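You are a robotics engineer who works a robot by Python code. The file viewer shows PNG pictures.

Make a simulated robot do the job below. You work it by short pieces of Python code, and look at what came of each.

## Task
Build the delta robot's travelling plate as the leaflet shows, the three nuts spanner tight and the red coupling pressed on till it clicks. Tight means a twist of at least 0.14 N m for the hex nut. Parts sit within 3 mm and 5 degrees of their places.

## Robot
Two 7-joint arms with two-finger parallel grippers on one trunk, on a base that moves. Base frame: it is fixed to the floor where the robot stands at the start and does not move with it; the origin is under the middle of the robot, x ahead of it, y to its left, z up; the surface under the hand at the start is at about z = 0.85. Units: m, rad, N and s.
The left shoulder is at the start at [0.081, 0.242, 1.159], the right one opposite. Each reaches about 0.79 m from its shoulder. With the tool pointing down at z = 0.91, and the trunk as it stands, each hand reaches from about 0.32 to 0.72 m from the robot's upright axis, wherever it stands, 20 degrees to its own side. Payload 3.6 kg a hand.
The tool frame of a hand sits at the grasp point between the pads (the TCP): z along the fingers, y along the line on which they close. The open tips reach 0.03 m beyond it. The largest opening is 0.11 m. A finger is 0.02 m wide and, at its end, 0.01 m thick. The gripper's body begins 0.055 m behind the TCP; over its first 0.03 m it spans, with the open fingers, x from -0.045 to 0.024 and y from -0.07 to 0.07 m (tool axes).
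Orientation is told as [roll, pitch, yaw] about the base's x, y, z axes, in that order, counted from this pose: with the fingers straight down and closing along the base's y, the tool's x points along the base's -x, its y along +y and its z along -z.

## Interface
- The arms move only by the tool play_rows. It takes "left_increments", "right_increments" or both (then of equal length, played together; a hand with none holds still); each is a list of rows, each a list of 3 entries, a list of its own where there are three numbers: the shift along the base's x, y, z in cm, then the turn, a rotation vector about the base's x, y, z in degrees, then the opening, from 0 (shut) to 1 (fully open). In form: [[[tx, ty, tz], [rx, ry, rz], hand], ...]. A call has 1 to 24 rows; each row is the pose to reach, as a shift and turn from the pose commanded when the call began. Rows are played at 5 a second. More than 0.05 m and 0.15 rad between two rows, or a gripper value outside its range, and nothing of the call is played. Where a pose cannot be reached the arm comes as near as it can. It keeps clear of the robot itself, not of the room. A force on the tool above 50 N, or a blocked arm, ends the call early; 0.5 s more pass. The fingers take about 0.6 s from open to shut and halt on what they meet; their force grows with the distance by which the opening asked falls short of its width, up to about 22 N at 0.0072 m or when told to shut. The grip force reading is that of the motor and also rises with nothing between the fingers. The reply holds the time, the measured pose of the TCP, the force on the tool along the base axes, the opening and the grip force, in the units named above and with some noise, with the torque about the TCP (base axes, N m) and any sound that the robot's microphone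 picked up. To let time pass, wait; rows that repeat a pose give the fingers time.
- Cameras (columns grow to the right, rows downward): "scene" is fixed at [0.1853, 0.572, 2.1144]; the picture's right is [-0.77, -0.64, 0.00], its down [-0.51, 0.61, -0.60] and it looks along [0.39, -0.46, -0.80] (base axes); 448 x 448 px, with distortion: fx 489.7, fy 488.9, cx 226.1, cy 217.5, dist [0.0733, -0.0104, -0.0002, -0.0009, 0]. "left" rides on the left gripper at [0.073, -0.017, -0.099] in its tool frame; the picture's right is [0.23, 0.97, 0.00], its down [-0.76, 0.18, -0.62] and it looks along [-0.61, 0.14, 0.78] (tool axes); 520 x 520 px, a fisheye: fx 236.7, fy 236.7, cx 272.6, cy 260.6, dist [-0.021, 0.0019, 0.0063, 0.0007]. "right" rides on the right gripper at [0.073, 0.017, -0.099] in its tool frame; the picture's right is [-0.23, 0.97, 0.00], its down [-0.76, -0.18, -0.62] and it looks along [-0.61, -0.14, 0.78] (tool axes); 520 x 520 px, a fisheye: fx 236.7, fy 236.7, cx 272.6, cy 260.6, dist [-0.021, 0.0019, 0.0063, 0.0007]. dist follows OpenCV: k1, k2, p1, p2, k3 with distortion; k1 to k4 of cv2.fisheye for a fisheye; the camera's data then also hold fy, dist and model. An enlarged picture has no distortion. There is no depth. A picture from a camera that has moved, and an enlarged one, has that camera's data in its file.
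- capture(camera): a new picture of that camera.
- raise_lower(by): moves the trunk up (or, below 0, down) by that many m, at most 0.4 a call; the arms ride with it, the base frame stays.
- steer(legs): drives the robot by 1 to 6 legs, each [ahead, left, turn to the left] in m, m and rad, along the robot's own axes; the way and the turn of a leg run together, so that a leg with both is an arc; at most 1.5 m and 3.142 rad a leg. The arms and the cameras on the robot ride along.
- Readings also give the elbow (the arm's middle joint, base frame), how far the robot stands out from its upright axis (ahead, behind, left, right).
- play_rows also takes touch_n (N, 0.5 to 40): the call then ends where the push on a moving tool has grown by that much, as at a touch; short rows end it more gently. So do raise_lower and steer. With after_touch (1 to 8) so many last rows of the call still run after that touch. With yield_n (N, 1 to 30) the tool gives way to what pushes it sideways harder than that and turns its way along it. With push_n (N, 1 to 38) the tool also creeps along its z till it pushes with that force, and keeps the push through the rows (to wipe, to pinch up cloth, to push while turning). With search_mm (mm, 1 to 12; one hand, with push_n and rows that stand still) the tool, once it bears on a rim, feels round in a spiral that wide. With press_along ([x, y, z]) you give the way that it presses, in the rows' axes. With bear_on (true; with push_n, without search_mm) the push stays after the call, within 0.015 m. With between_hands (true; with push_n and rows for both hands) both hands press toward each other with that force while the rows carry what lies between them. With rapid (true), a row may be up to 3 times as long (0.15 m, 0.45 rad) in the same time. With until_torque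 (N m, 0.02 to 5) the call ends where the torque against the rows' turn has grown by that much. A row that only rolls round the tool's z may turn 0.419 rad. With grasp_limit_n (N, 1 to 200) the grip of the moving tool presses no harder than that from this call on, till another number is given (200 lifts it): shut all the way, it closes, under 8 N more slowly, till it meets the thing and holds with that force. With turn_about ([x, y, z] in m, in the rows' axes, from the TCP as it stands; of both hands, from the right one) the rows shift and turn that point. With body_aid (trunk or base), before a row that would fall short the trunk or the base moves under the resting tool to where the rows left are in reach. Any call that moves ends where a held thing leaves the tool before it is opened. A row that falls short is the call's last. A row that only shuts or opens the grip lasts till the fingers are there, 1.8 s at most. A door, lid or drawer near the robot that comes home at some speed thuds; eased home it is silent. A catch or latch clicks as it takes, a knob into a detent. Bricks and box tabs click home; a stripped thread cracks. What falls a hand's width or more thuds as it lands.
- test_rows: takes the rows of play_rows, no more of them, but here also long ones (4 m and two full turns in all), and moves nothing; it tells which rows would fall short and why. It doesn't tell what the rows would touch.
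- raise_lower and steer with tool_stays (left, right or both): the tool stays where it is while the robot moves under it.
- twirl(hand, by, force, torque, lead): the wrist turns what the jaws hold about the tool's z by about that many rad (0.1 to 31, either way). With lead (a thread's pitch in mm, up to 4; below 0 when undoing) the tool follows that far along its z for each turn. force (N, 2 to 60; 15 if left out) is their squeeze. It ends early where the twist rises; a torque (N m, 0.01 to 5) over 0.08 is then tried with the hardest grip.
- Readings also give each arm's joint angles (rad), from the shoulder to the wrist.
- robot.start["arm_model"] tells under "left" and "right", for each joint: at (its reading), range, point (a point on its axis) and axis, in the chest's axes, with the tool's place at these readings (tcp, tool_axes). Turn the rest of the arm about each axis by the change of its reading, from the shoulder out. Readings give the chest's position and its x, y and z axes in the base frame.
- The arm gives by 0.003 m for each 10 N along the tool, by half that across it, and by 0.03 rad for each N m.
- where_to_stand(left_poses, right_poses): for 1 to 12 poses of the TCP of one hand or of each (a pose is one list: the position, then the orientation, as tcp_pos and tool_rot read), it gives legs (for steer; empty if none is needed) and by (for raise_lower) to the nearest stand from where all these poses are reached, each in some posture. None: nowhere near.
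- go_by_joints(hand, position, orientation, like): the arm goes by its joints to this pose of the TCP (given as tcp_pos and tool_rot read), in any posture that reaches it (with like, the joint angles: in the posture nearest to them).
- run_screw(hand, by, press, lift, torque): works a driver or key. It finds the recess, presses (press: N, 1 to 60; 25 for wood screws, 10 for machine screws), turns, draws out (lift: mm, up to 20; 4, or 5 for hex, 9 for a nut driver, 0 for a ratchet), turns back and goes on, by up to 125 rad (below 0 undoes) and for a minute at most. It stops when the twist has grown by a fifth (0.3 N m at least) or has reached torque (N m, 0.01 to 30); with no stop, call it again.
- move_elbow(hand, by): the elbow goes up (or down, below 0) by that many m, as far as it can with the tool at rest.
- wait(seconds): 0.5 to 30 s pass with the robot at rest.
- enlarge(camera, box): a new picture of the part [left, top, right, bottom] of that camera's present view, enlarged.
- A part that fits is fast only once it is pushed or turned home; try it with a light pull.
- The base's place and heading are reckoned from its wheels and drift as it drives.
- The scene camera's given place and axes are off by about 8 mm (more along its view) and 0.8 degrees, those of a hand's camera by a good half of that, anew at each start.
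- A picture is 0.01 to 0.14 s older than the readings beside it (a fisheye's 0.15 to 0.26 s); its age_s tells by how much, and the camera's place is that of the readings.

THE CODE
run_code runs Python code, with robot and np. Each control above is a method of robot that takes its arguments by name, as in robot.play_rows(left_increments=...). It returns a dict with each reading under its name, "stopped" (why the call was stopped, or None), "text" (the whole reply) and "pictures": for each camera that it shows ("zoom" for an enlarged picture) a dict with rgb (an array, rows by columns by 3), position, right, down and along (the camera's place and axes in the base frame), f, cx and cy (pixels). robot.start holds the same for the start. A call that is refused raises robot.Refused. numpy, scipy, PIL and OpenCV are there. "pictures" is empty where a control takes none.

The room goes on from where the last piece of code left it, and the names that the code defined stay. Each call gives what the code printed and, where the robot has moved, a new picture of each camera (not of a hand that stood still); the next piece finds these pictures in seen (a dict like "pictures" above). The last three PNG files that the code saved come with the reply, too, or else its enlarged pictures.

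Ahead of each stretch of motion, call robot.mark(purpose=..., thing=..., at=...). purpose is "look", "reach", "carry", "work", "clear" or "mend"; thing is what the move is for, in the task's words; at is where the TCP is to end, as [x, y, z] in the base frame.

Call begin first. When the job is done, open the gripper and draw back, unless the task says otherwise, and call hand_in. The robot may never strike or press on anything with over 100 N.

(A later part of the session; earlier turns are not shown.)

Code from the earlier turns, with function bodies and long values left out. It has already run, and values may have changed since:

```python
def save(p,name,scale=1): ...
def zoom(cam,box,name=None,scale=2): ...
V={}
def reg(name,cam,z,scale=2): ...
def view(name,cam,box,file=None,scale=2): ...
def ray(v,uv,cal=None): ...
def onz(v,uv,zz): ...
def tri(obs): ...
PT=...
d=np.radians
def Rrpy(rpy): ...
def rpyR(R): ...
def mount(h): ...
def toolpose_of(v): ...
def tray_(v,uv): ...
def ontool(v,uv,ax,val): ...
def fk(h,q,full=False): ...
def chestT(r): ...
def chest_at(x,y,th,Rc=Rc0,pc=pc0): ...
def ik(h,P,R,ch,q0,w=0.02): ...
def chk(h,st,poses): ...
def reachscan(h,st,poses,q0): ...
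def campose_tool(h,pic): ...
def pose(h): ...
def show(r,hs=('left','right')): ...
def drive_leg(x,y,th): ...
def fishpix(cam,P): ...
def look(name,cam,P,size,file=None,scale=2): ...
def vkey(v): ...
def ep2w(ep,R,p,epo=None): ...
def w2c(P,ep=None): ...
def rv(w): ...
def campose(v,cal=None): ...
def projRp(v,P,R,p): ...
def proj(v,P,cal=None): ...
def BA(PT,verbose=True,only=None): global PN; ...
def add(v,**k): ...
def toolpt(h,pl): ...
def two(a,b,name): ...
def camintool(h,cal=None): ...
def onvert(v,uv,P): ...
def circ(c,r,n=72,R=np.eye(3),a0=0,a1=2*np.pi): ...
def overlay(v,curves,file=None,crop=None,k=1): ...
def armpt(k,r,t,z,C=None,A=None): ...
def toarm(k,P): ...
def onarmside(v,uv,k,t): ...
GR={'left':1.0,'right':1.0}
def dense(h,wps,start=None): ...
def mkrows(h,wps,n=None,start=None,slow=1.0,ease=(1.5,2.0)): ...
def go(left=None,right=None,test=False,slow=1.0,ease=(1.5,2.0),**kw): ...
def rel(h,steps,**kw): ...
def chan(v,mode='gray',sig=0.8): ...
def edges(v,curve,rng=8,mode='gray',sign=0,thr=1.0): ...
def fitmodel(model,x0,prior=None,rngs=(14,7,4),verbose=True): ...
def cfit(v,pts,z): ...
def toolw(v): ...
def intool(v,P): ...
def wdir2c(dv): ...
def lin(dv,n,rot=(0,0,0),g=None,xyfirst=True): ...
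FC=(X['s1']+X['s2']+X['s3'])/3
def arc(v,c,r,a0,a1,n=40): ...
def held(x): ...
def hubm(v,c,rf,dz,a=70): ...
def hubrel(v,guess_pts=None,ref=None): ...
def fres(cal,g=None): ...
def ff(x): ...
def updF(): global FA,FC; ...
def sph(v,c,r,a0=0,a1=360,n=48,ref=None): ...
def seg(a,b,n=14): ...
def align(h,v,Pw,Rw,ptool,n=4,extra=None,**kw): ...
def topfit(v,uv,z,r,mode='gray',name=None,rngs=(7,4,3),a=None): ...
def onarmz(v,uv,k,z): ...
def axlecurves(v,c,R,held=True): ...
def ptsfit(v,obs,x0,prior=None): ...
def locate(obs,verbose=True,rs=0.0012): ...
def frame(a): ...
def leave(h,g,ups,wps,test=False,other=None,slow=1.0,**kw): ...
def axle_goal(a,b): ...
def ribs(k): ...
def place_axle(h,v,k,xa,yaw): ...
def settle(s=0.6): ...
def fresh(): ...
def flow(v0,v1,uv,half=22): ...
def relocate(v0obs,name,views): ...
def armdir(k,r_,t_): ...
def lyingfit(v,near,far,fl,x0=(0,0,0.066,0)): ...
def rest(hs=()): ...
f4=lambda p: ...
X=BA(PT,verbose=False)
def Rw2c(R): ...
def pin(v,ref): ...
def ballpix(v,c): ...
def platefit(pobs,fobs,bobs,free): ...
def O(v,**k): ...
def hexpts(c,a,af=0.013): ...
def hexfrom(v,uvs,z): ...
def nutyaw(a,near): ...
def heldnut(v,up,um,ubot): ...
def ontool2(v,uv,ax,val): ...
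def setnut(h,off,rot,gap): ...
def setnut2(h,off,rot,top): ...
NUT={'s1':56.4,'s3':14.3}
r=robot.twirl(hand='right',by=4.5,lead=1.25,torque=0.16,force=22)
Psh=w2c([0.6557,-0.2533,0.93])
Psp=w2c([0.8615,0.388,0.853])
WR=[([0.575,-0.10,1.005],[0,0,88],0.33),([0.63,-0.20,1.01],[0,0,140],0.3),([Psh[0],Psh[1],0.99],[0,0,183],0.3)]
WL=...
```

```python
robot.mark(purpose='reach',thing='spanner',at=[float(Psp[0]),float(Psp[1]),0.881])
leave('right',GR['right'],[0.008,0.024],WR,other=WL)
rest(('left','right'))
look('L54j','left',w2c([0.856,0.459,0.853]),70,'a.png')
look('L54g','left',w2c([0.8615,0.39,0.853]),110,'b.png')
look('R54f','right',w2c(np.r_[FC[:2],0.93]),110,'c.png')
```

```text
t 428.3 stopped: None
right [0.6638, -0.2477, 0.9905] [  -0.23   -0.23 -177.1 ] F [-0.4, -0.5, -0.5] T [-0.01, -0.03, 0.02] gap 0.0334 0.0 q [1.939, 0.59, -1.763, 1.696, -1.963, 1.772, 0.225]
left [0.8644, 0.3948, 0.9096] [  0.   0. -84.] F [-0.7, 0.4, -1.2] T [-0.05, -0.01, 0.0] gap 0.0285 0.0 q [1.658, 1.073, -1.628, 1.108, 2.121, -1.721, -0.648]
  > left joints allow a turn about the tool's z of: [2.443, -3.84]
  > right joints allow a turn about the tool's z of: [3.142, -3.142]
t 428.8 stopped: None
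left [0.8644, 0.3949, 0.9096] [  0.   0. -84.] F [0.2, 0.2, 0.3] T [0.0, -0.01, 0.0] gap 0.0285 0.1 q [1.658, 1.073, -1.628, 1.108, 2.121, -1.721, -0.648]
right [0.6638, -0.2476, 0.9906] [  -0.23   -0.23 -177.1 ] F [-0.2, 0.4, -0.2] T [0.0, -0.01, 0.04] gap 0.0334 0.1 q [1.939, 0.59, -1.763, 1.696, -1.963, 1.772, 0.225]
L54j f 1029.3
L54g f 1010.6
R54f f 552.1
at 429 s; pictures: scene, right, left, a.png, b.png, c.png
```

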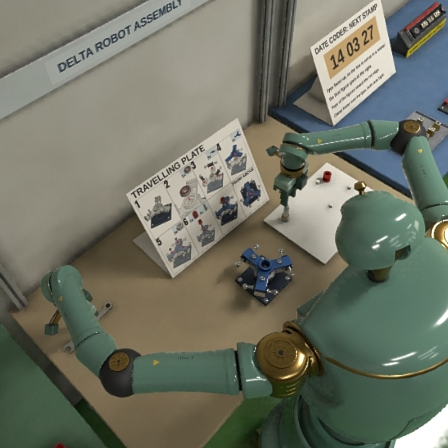

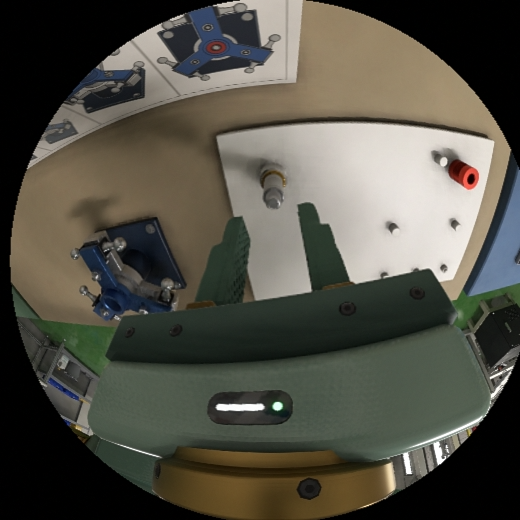

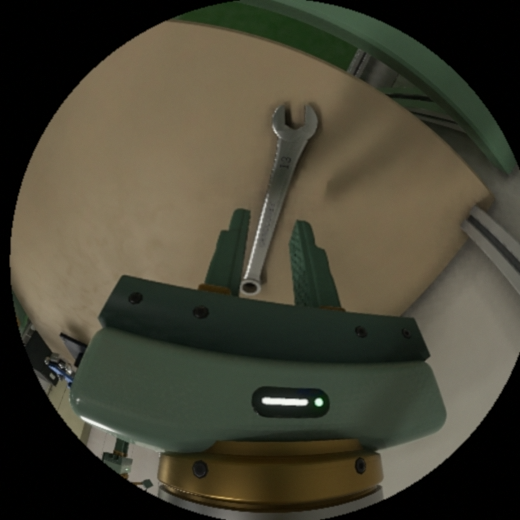

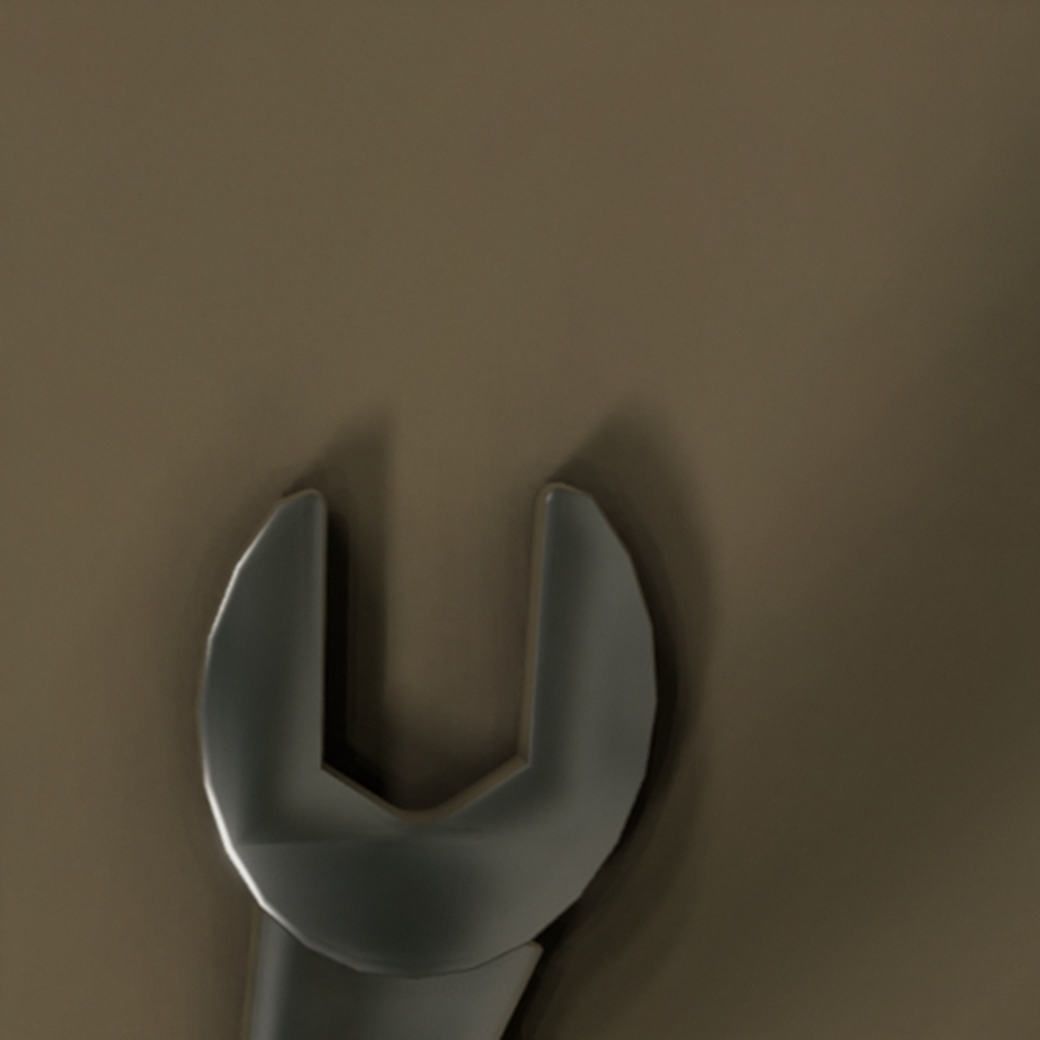

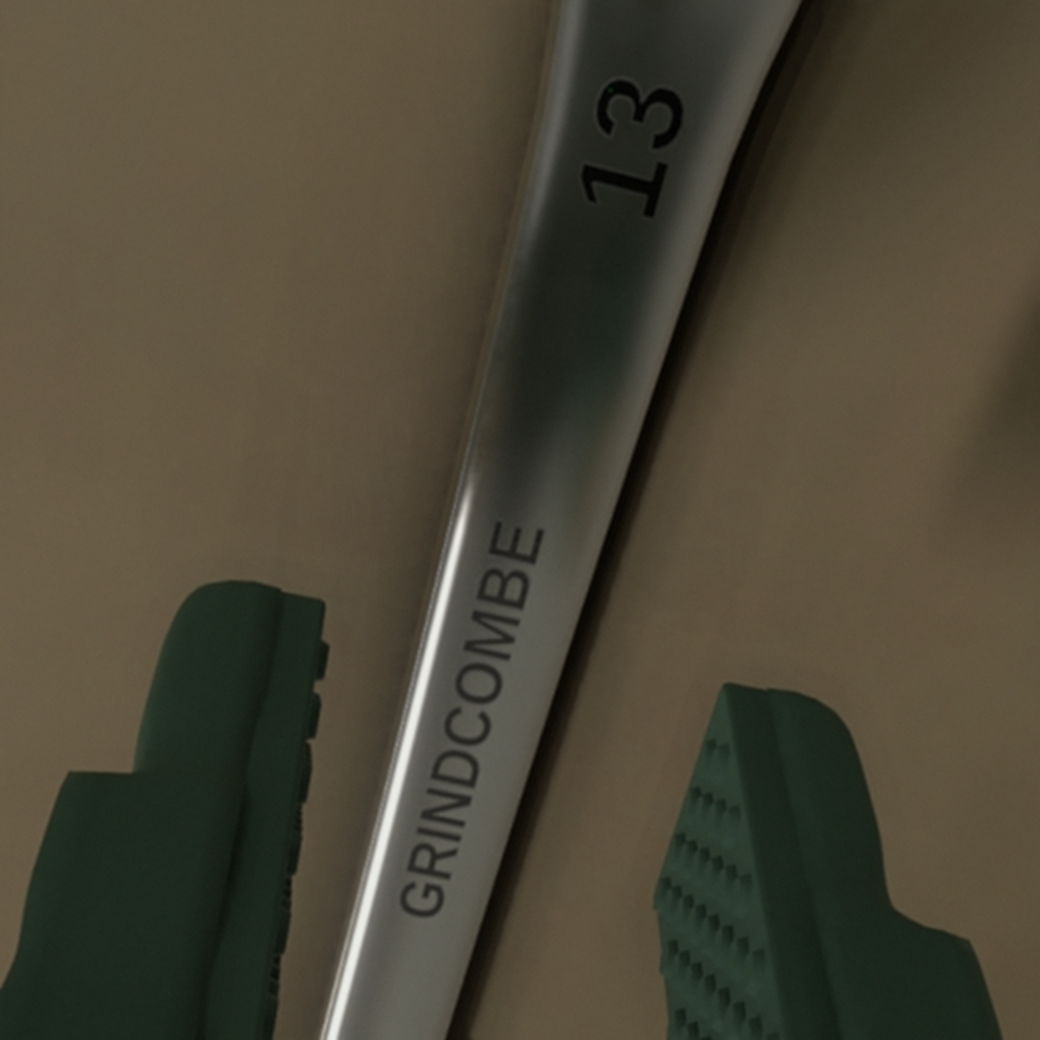

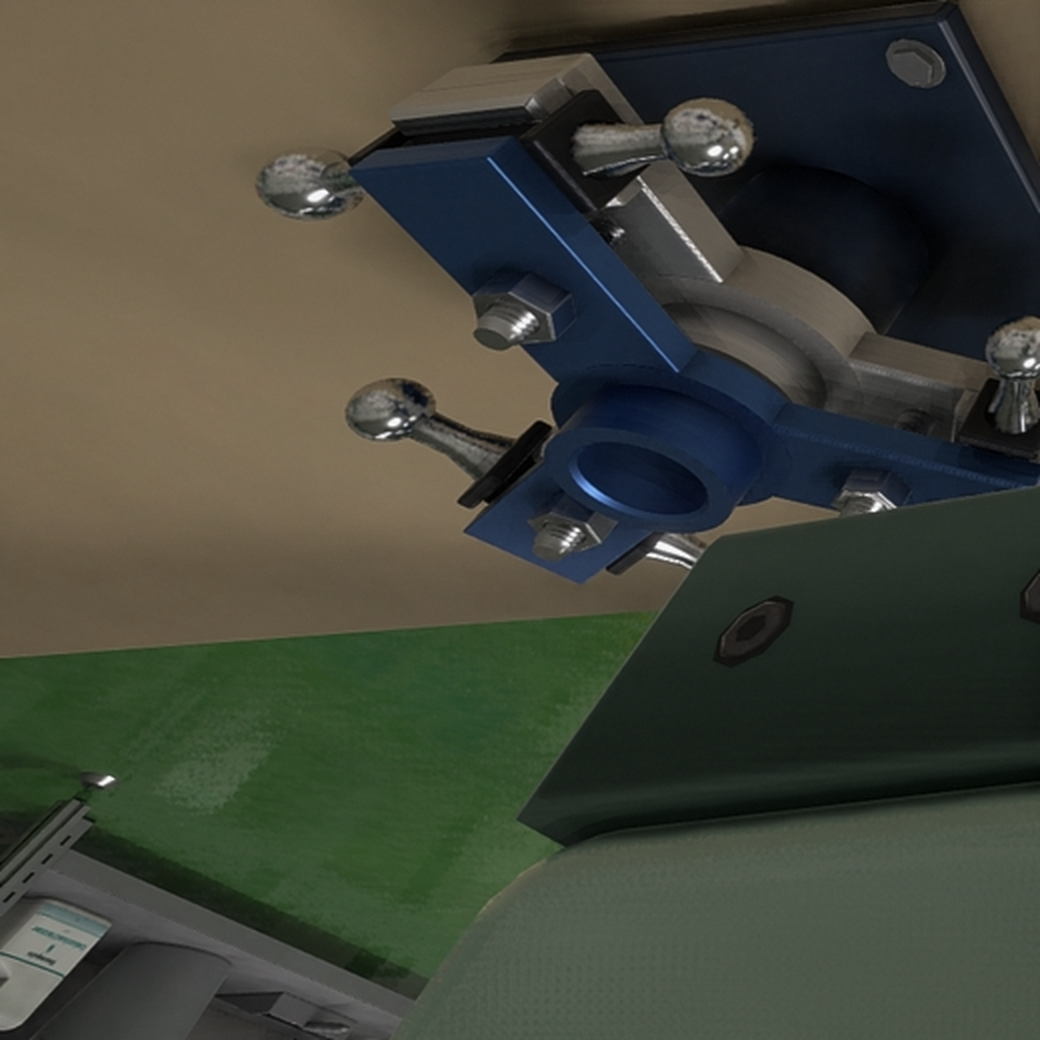

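```python
print({k:PT[k] for k in ('j1','j2','j3','ring')})
look('L54r','left',w2c([0.868,0.308,0.856]),40,'a.png')
z_=0.8540
J={k:onz('L54j',u,z_) for k,u in dict(j1=(322,767),j2=(529,766),t1=(326,510),t2=(545,505),o1=(200,710),o2=(657,690),bk=(420,977),ap=(420,823)).items()}
for k in J: print(k,J[k])
print('jaw',np.linalg.norm(J['j1']-J['j2']),np.linalg.norm(J['t1']-J['t2']),'head',np.linalg.norm(J['o1']-J['o2']))
for a_,b_ in (('j1','t1'),('j2','t2')): e=J[b_]-J[a_]; print(np.degrees(np.arctan2(e[1],e[0])),np.linalg.norm(e))
Le=np.array([onz('L54g',u,0.8528) for u in [(548,60),(523,205),(468,440),(399,730),(322,1035)]]); Re=np.array([onz('L54g',u,0.8528) for u in [(770,60),(718,200),(625,480),(545,730),(447,1035)]])
print(Le,Re,sep='\n')
print('tri j1',tri(PT['j1']+[('L54j',(322,767))]),tri(PT['j2']+[('L54j',(529,766))]))
```

```text
{'j1': [('L25o', (196, 653)), ('L25s', (555, 375)), ('L18s', (850, 858)), ('Ssp', (349, 611))], 'j2': [('L25o', (164, 826)), ('L25s', (537, 476)), ('L18s', (818, 902)), ('Ssp', (235, 570))], 'j3': [('L25o', (310, 748)), ('L25s', (622, 428)), ('L18s', (875, 897)), ('Ssp', (157, 695))], 'ring': [('R2', (345, 520)), ('L17a', (363, 87)), ('L25r', (442, 817)), ('L18s', (296, 833)), ('Ssr', (417, 409))]}
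L54r f 1939.8
j1 [0.8502 0.4521 0.854 ]
j2 [0.8632 0.4564 0.854 ]
t1 [0.8458 0.4647 0.854 ]
t2 [0.8586 0.4692 0.854 ]
o1 [0.8417 0.4525 0.854 ]
o2 [0.8693 0.4628 0.854 ]
bk [0.861  0.4427 0.854 ]
ap [0.8576 0.4512 0.854 ]
jaw 0.01360926192559248 0.013496458282554176 head 0.029499536994463595
109.355556873742 0.01335511619248672
109.82694227940227 0.013549417033025377
[[0.8517 0.4303 0.8528]
 [0.8532 0.4199 0.8528]
 [0.8548 0.4007 0.8528]
 [0.857  0.3726 0.8528]
 [0.8595 0.336  0.8528]]
[[0.8672 0.4354 0.8528]
 [0.8673 0.425  0.8528]
 [0.8683 0.4015 0.8528]
 [0.8697 0.3768 0.8528]
 [0.8716 0.34   0.8528]]
tri j1 [0.8514 0.4522 0.8539] [0.8635 0.4567 0.8538]
at 429 s; pictures: a.png
```

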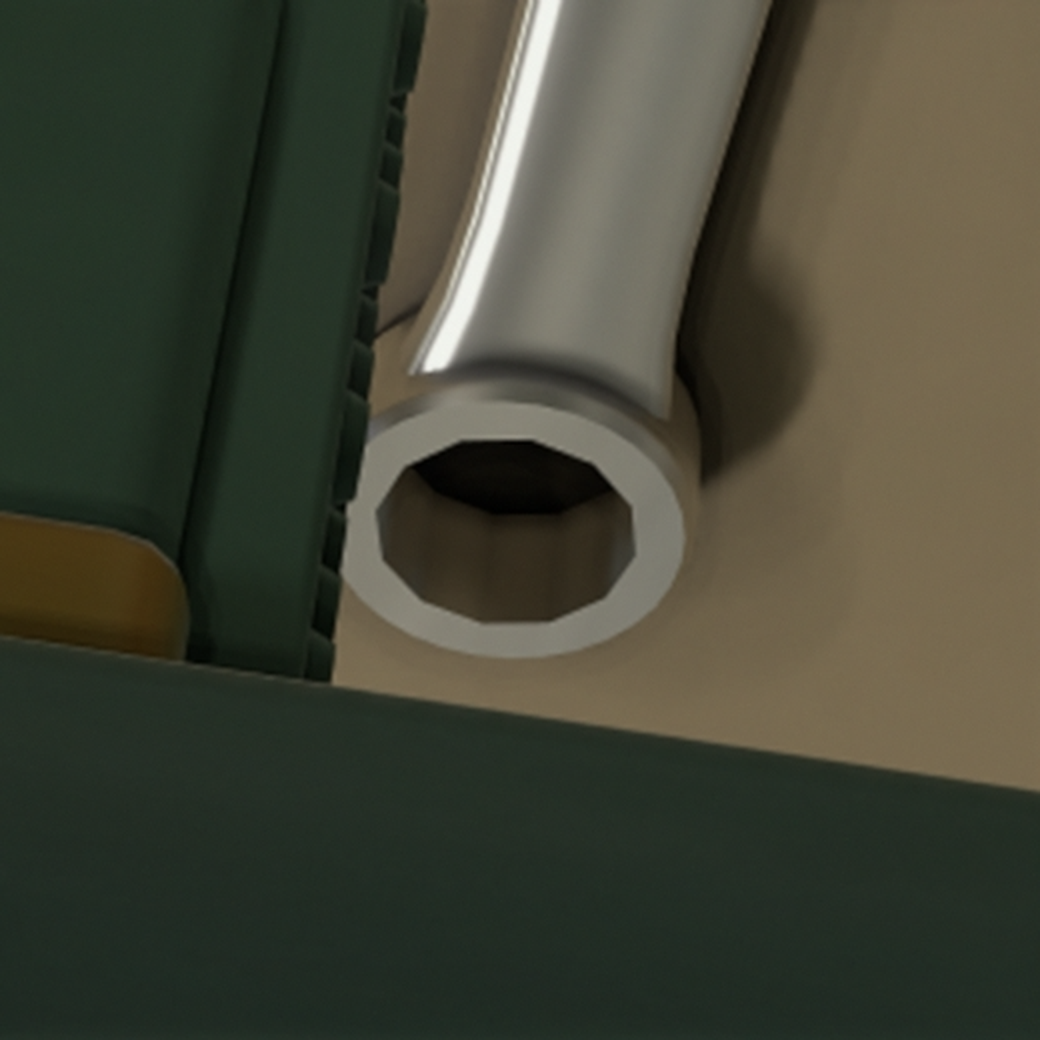

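```python
print(onz('L54r',(507,530),0.858))
dv,rot=align('left','L54g',np.array([0.8626,0.386,0.849]),Rrpy(d([0,0,-86.1])),[0,0,0.031])
zt=dv[2]
zs=[0.004,0.012,0.020,-zt-0.004,-zt-0.002,-zt-0.001,-zt,-zt+0.0008,-zt+0.0016]
st=[([dv[0]*min(1,(i+1)/3),dv[1]*min(1,(i+1)/3),-z_],np.array(rot)*min(1,(i+1)/3),0.25 if i<2 else 0.2) for i,z_ in enumerate(zs)]
r=rel('left',st,touch_n=2.5)
```

```text
[0.8672 0.308  0.858 ]
shift [ 0.0009 -0.0023 -0.03  ] turn [ 0.0068 -0.0994 -1.5635]
t 431.6 stopped: stopped in row 9 (left hand): the force on the tool changed by as much as was asked; the commanded pose now lies on the row's line, as far along as the tool got
left [0.8653, 0.392, 0.8795] [ -0.11   0.06 -85.6 ] F [0.3, 0.5, 1.2] T [0.04, -0.06, -0.01] gap 0.0216 0.4 q [1.587, 1.045, -1.618, 1.07, 2.084, -1.642, -0.719]
  > left joints allow a turn about the tool's z of: [2.269, -3.84]
  > stopped in row 9 (left hand): the force on the tool changed by as much as was asked; the commanded pose now lies on the row's line, as far along as the tool got
at 432 s; pictures: scene, left
```

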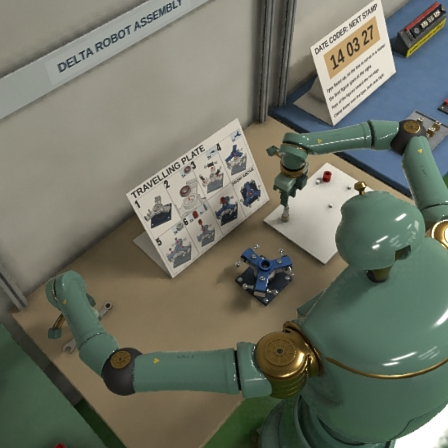

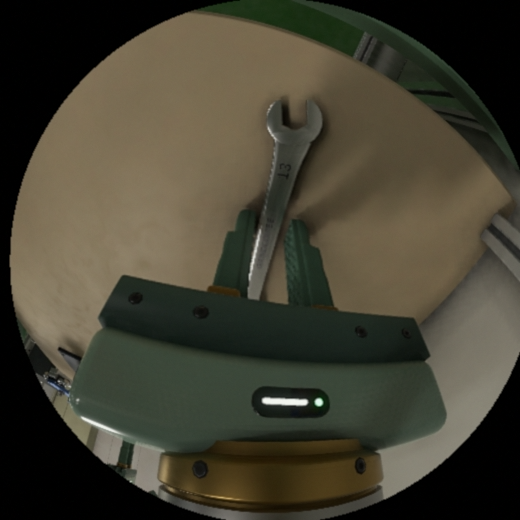

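```python
r=rel('left',[([0,0,0.0007],[0,0,0],None),([0,0,0.0007],[0,0,0],0.0)])
SPhome=pose('left')
Rs,ps=pose('left')
look('L55j','left',w2c([0.856,0.458,0.853]),76,'a.png')
look('L55g','left',ps+[0,0,-0.029],90,'b.png')
```

```text
t 432.8 stopped: None
left [0.864, 0.3931, 0.881] [ -0.11   0.06 -85.6 ] F [-0.4, -0.6, -0.3] T [0.0, 0.0, -0.01] gap 0.013 21.8 q [1.588, 1.047, -1.618, 1.075, 2.084, -1.646, -0.716]
  > left joints allow a turn about the tool's z of: [2.269, -3.84]
L55j f 928.8
L55g f 1295.9
at 433 s; pictures: scene, left, a.png, b.png
```

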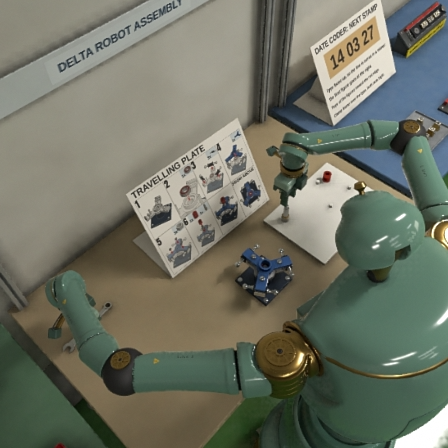

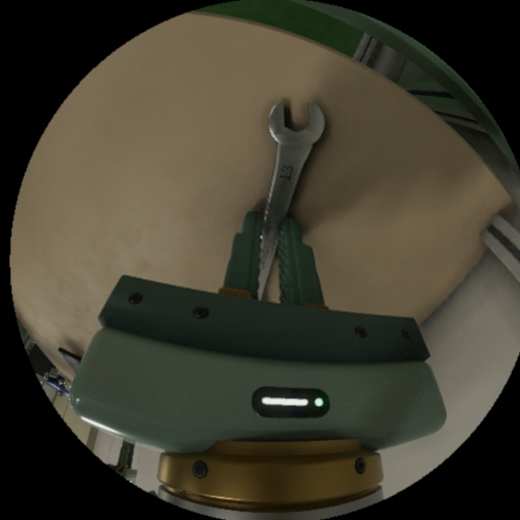

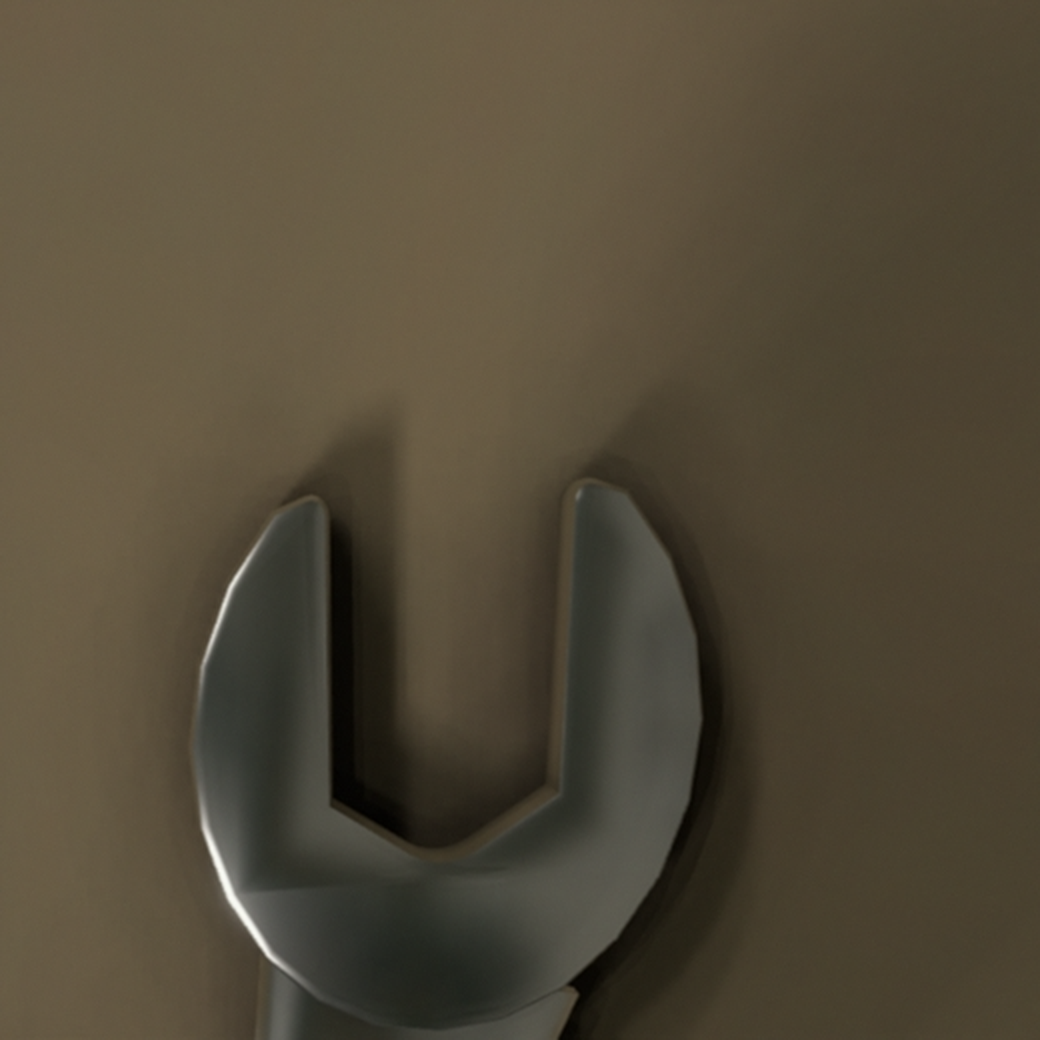

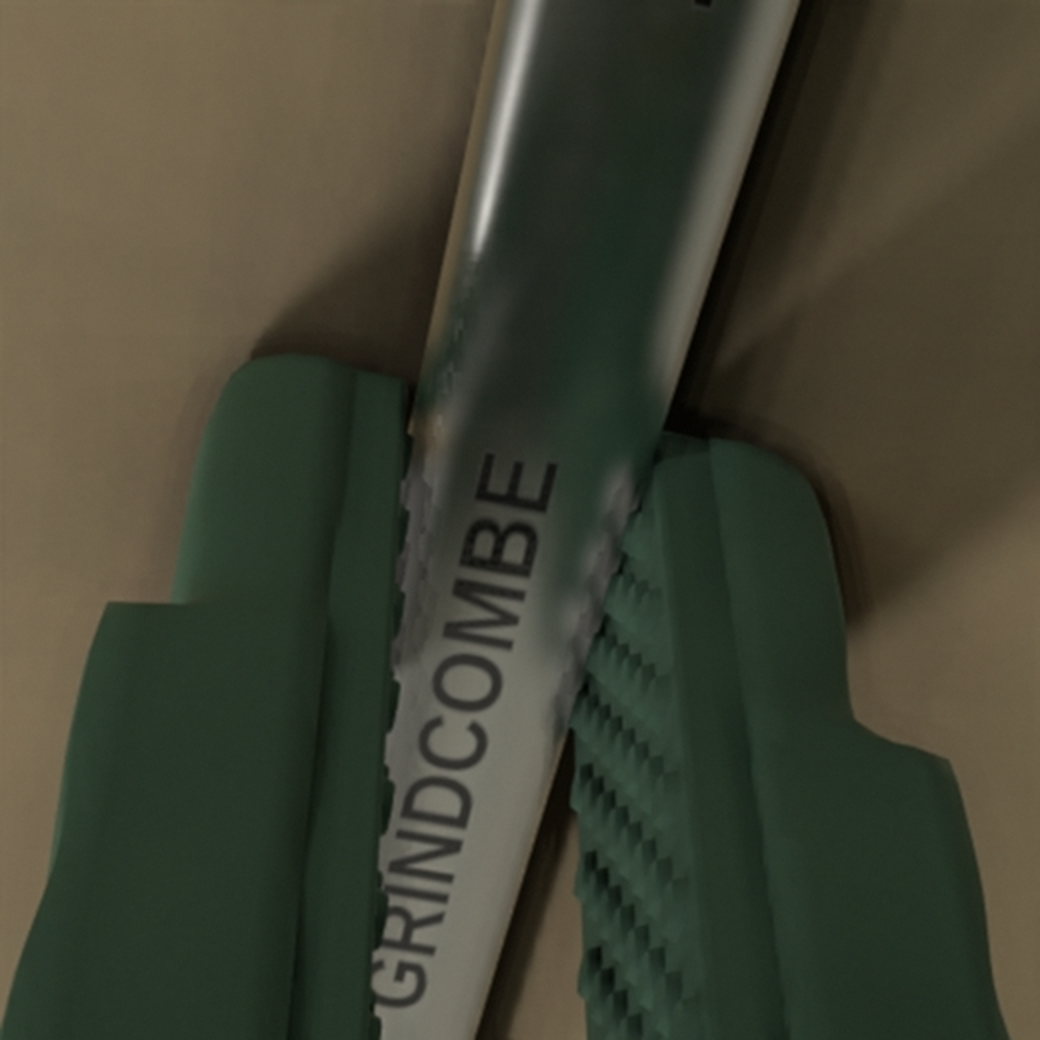

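```python
def jawtool(v,j1,j2,t1,t2,z=0.0267):
    P=[ontool2(v,u,2,z) for u in (j1,j2,t1,t2)]
    e=(P[2]-P[0])+(P[3]-P[1]); e/=np.linalg.norm(e); mid=(P[0]+P[1])/2
    c=mid+e*0.0039
    print('width',np.linalg.norm(P[0]-P[1]),np.linalg.norm(P[2]-P[3]),'dir',np.degrees(np.arctan2(e[1],e[0])),'centre',c)
    return c,e
JC,JE=jawtool('L55j',(331,804),(560,796),(330,520),(577,505))
Rt,pt=toolw('L55j'); print(pt,np.degrees(rpyR(Rt)), Rt@JE)
def sppose(k,near,back=0.0,dz=0.0,a=None):
    """world pose of the left TCP with the jaw on nut k"""
    a=NUT[k] if a is None else a
    e0=Rrpy(d([0,0,0]))@JE; j0=np.degrees(np.arctan2(e0[1],e0[0]))
    y=a-90-j0; y=near+(y-near+30)%60-30
    R=Rrpy(d([0,0,y])); c=np.r_[X[k][:2],0.9355+dz]-back*(R@JE)
    return c-R@JC,y,R@JE
for k,n_ in (('s3',30),('s1',12),('s2',-6)):
    p,y,e=sppose(k,n_); pb,_,_=sppose(k,n_,0.017); hc=np.r_[X[k][:2],0]-0.017*e
    print(k,p,y,'head to collar',np.linalg.norm(hc[:2]-FC[:2])-0.018-0.0148)
```

```text
width 0.013690860899030325 0.013643811689041644 dir -15.207299468028937 centre [ 0.0715 -0.0018  0.0267]
[0.8636 0.386  0.8807] [ -0.1766  -0.1    -86.1258] [-0.3269  0.9451 -0.0009]
s3 [0.6203 0.0369 0.9622] 29.09270053197106 head to collar 0.017925157963219925
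s1 [ 0.6908 -0.0246  0.9622] 11.19270053197107 head to collar 0.02559350854501604
s2 [ 0.6256 -0.0811  0.9622] -7.407299468028953 head to collar 0.0014468737227326077
at 433 s; pictures: none, as the robot has not moved
```

```python
p,y,e=sppose('s3',30,0.016); Ph=w2c(p); yc=y+0.5; print(Ph,yc)
WL=[([0.845,0.375,0.955],[0,0,-78],None),([0.79,0.315,0.99],[0,0,-55],None),([0.69,0.17,1.0],[0,0,0],None),([Ph[0]+0.008,Ph[1]+0.02,0.997],[0,0,yc-4],None),([Ph[0],Ph[1],0.981],[0,0,yc],None)]
leave('left',0.0,[0.005,0.02],WL,test=True)
Rs,ps=pose('left')
rows=[]
for k,n_,extra in (('s3',30,0),('s3',30,-20),('s1',12,0),('s1',12,-20),('s2',-6,0),('s2',-6,-20)):
    p,y,e=sppose(k,n_); rows.append([((w2c(p)-ps)*100).tolist(),[0,0,float(y+extra+85.6)],0.0])
print(robot.test_rows(left_increments=rows)['text'])
```

```text
[0.6369 0.0535 0.9622] 29.59270053197106
20 every row is in reach
every row is in reach
at 433 s; pictures: scene
```

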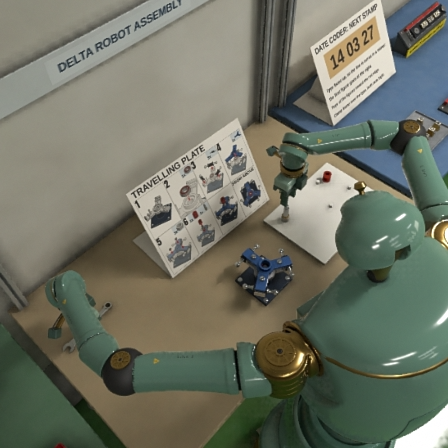

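```python
robot.mark(purpose='carry',thing='spanner',at=[float(x) for x in w2c(sppose('s3',30)[0])])
leave('left',0.0,[0.005,0.02],WL)
r=robot.wait(seconds=0.6); show(r,('left',)); print(r['left_mean force'])
Rs,ps=pose('left')
look('L56j','left',ps+Rs@[0.078,-0.003,0.03],90,'a.png')
look('L56f','left',w2c(np.r_[FC[:2],0.935]),200,'b.png')
look('R56f','right',w2c(np.r_[X['s3'][:2]+[0.01,0.008],0.942]),50,'c.png')
```

```text
t 437.3 stopped: None
left [0.635, 0.0525, 0.9808] [ 0.29  0.   29.79] F [0.0, 0.0, -1.7] T [-0.01, 0.04, -0.02] gap 0.0129 22.4 q [2.126, 0.621, -1.95, 2.121, 2.217, -1.536, 2.639]
  > left joints allow a turn about the tool's z of: [6.283, -0.873]
t 437.9 stopped: None
left [0.6354, 0.0526, 0.9811] [ 0.23  0.11 29.62] F [-0.2, -0.2, -1.6] T [0.01, -0.02, -0.03] gap 0.0129 22.2 q [2.128, 0.621, -1.95, 2.119, 2.217, -1.538, 2.637]
[-0.15, 0.02, -0.24]
L56j f 709.0
L56f f 121.2
R56f f 1070.4
at 438 s; pictures: scene, left, a.png, b.png, c.png
```

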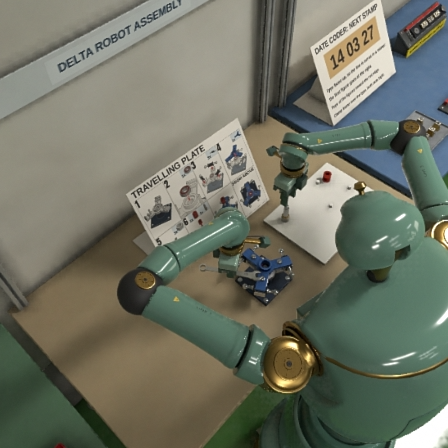

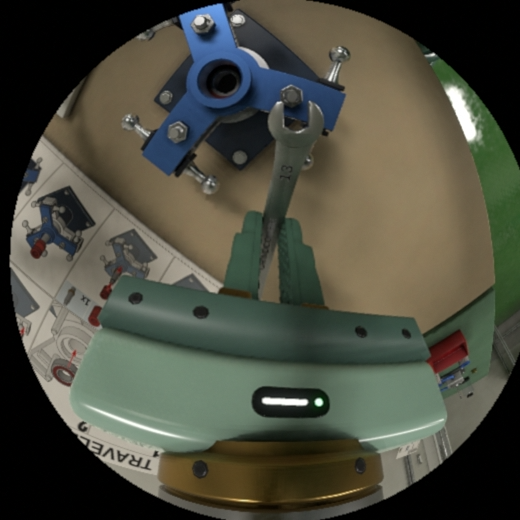

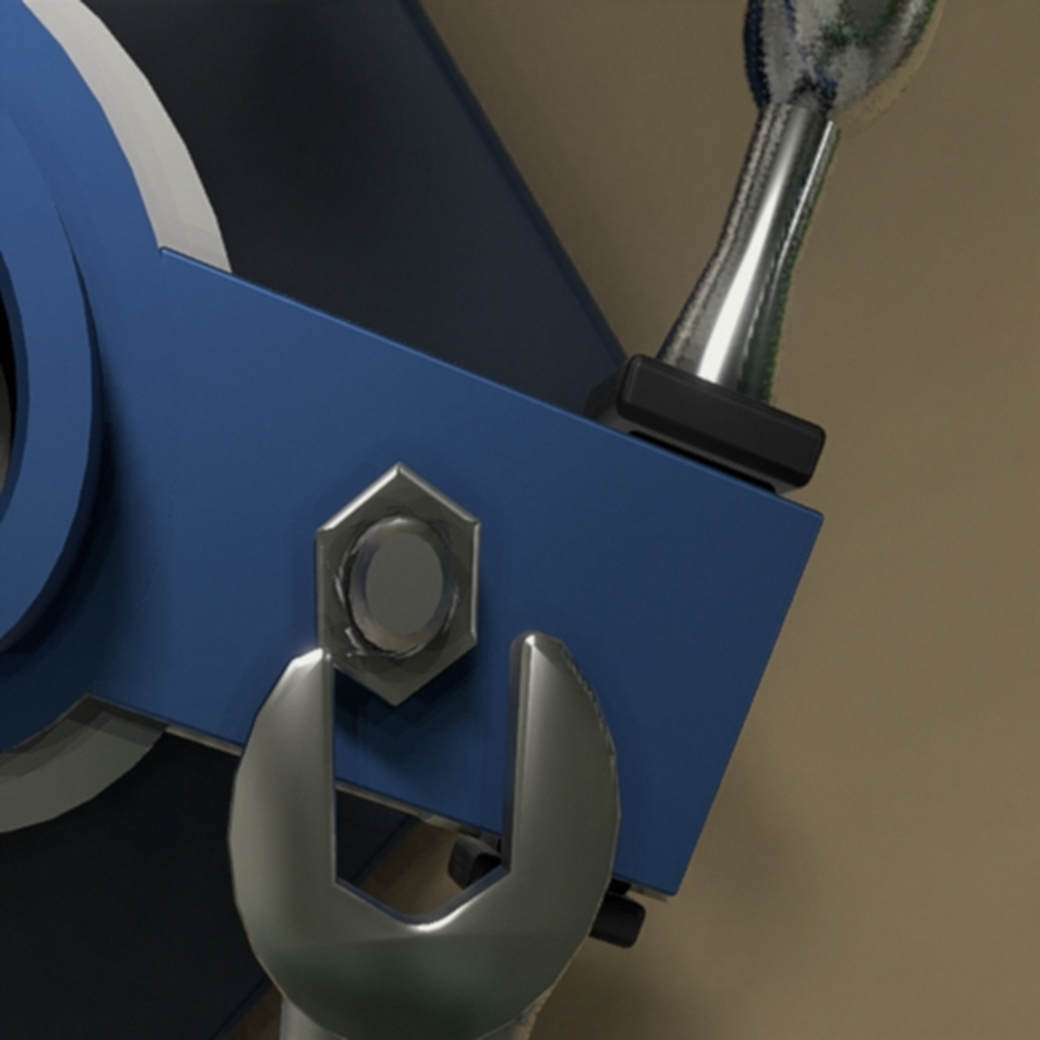

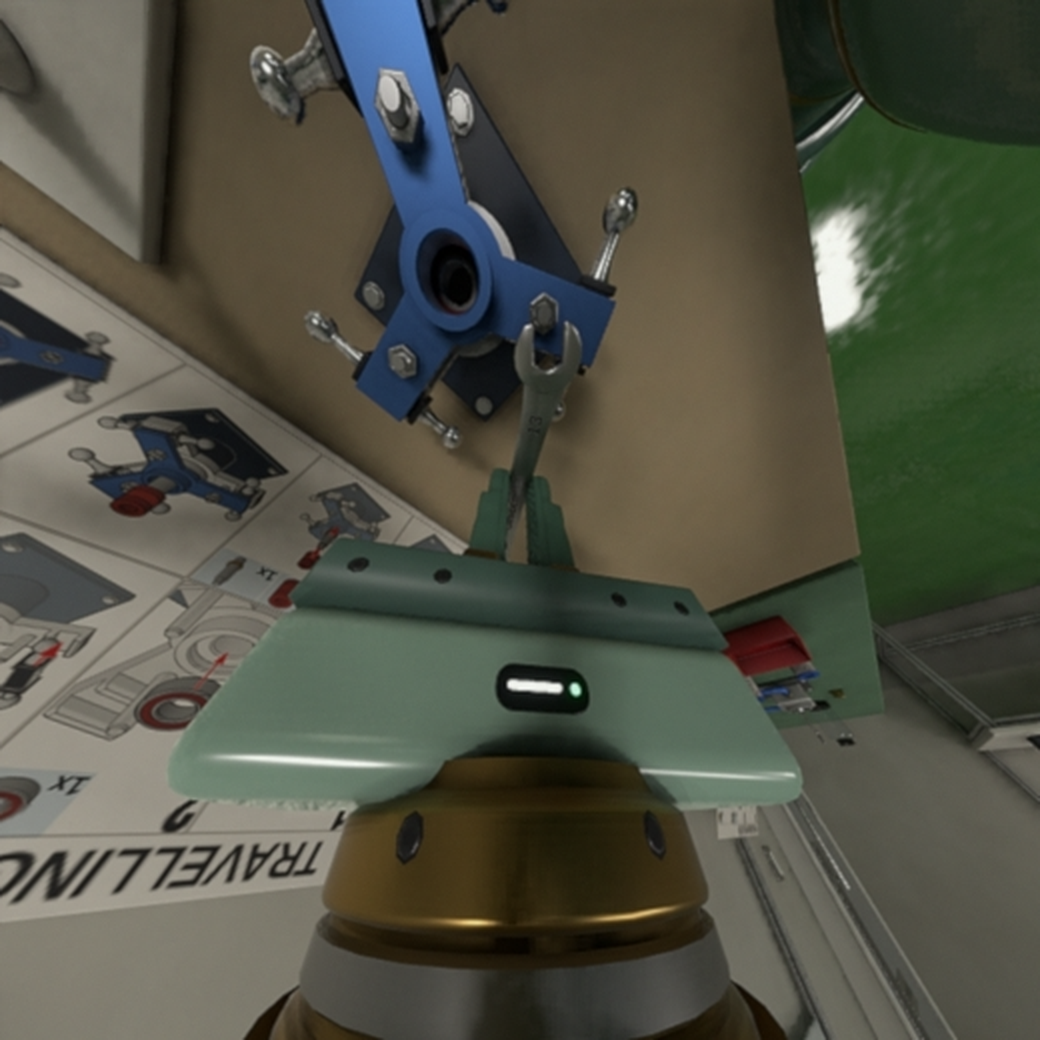

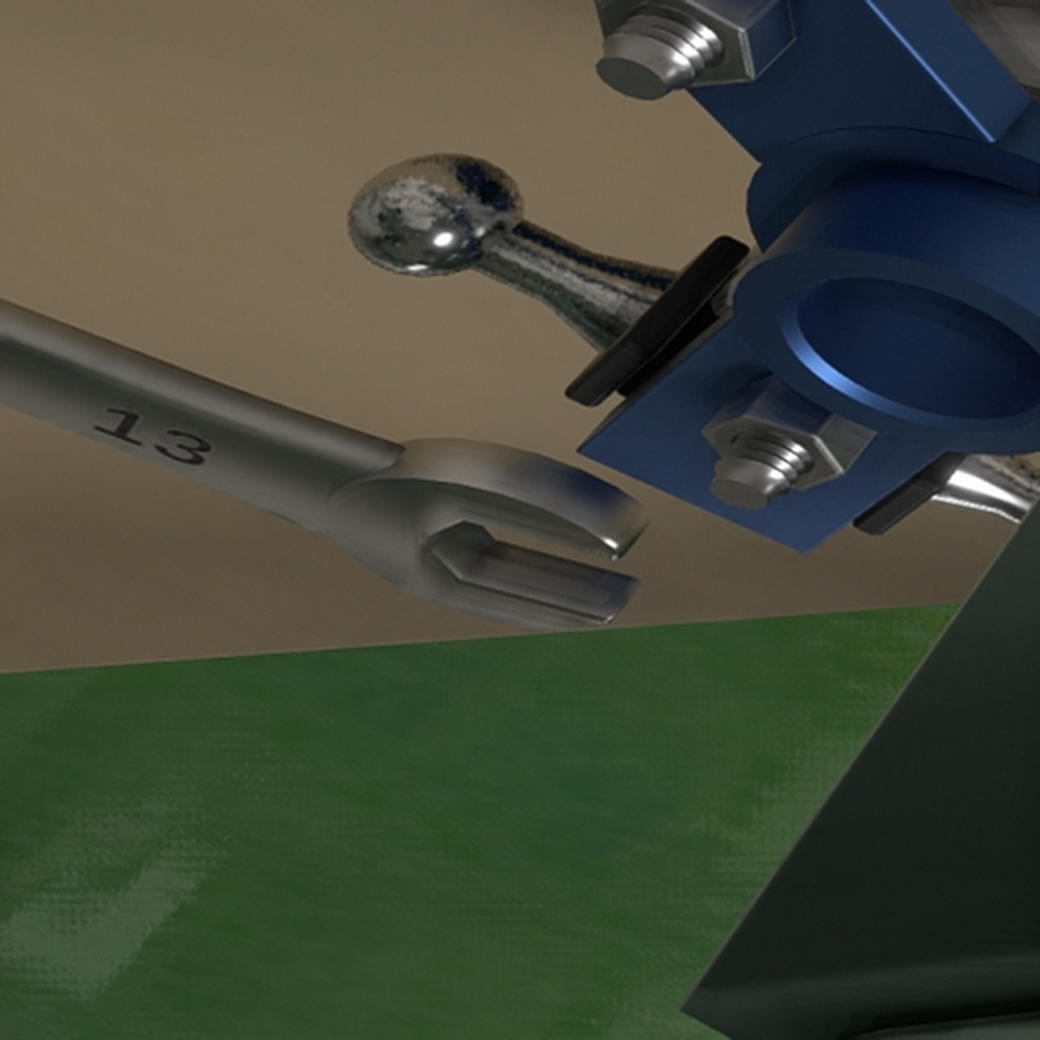

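```python
v='L56j'
ut=topfit(v,(405,585),0.9415,0.003)
locate([(v,X['s3'],ut),('L56f',X['s1'],(401,361)),('L56f',X['s2'],(391,86))])
c,a,af=hexfrom(v,[(400,461),(481,520),(477,643),(395,706),(315,533)],0.9355); print(c-X['s3'],a,af)
JC,JE=jawtool(v,(336,879),(510,874),(331,665),(524,652))
Rt,pt=toolw(v); print(pt,np.degrees(rpyR(Rt)))
Jw=pt+Rt@JC; ew=Rt@JE; nw=np.array([-ew[1],ew[0],0]); dd=X['s3']-Jw; print('jaw',Jw,'ahead',dd@ew,'side',dd@nw,'jaw normal',(np.degrees(np.arctan2(ew[1],ew[0]))+90)%60)
u3=topfit('R56f',(741,490),0.9415,0.003); u1=topfit('R56f',(634,77),0.9415,0.003)
locate([('R56f',X['s3'],u3),('R56f',X['s1'],u1)])
def jawline(Jw,ew,z=0):
    nw=np.array([-ew[1],ew[0],0]); return np.array([Jw+ew*a_+nw*b_+[0,0,z] for a_,b_ in [(0.010,0.0067),(-0.0039,0.0067),(-0.0075,0),(-0.0039,-0.0067),(0.010,-0.0067)]])
overlay('R56f',[jawline(Jw,ew),jawline(Jw,ew,-0.005),hexpts(np.r_[X['s3'][:2],0.9355],d(a))],'a.png',crop=(380,360,900,680),k=2)
print(tri([(v,(510,874)),('R56f',(462,582))]),tri([(v,(527,642)),('R56f',(607,622))]),tri([(v,(326,652)),('R56f',(616,557))]))
```

```text
fit [ 0.5585 -0.0007  0.003 ] n [33] med res 0.38
PN [ 0.3  1.2 -1.8] [ 0.02 -0.02  0.13] res [ 1.2 -1.3 -4.   2.3 -2.5  3.8]
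[ 0.0001  0.     -0.0059] 14.921283426159281 0.012959506172590415
width 0.013611981533041736 0.013954120310084354 dir -15.630753579335021 centre [ 0.0716 -0.0022  0.0267]
[0.6297 0.0478 0.9795] [ 0.1886 -0.0131 29.3005]
jaw [0.5682 0.0109 0.9528] ahead 0.014020938541995829 side 0.0006878628280965019 jaw normal 14.931143078765416
fit [0.5572 0.0026 0.003 ] n [36] med res 0.37
fit [ 0.62   -0.0389  0.003 ] n [36] med res 0.17
PN [ 0.2  1.  -1.2] [-0.04 -0.06  0.08] res [ 1.4 -0.4 -1.2  0.4]
[0.5663 0.0179 0.9558] [0.5562 0.0084 0.9557] [ 0.5663 -0.0015  0.955 ]
at 438 s; pictures: a.png
```

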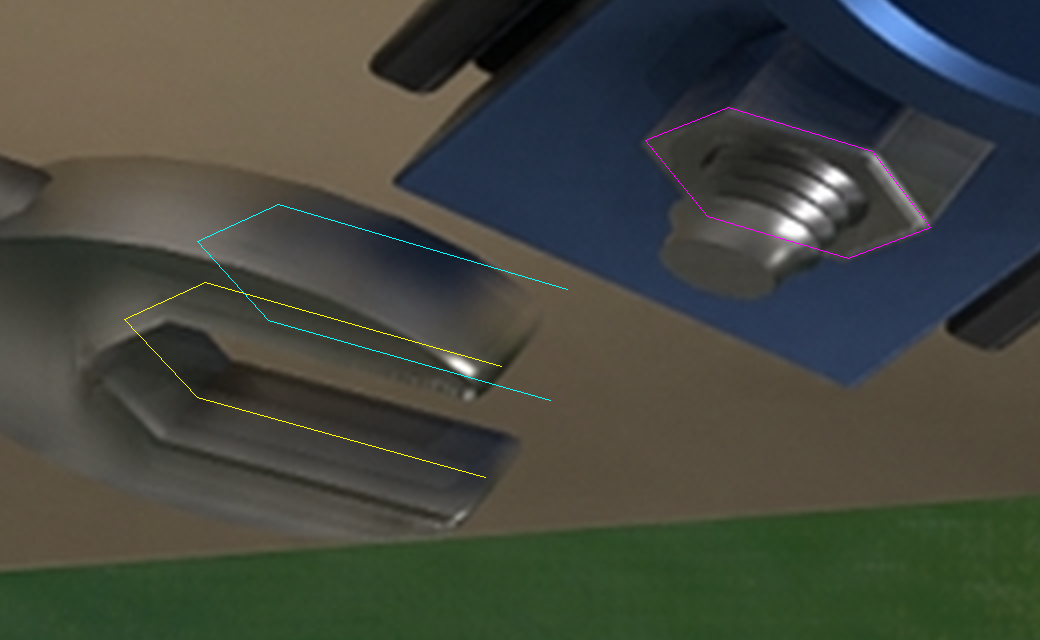

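```python
locate([(v,X['s3'],ut)])
for zj in (0.0258,0.0262):
    JC,JE=jawtool(v,(336,879),(510,874),(331,665),(524,652),z=zj)
    Rt,pt=toolw(v); Jw=pt+Rt@JC; ew=Rt@JE; nw=np.array([-ew[1],ew[0],0]); dd=X['s3']-Jw; print('jaw',Jw,'ahead',dd@ew,'side',dd@nw,'jaw normal',(np.degrees(np.arctan2(ew[1],ew[0]))+90)%60)
c,a,af=hexfrom(v,[(400,461),(481,520),(477,643),(395,706),(315,533)],0.9355); print(c-X['s3'],a,af)
overlay('R56f',[jawline(Jw,ew),jawline(Jw,ew,-0.005),hexpts(np.r_[X['s3'][:2],0.9355],d(a))],'a.png',crop=(380,360,900,680),k=2)
overlay(v,[jawline(Jw,ew),hexpts(np.r_[X['s3'][:2],0.9355],d(a))],'b.png',crop=(220,440,640,960),k=2)
```

```text
PN [0.3 1.2 0. ] [ 0. -0. -0.] res [0. 0.]
width 0.013518755728944908 0.0138585512642982 dir -15.63075357933499 centre [ 0.0717 -0.0023  0.0258]
jaw [0.5683 0.0107 0.9556] ahead 0.013909142611694346 side 0.0005295354917411621 jaw normal 14.80374450264216
width 0.013560189419654615 0.013901026395758713 dir -15.630753579334993 centre [ 0.0717 -0.0022  0.0262]
jaw [0.5683 0.0107 0.9552] ahead 0.013950899534115983 side 0.0005697435658134464 jaw normal 14.80374450264216
[ 0.      0.0001 -0.0059] 14.792045602530573 0.013121506869318858
at 438 s; pictures: a.png, b.png
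```

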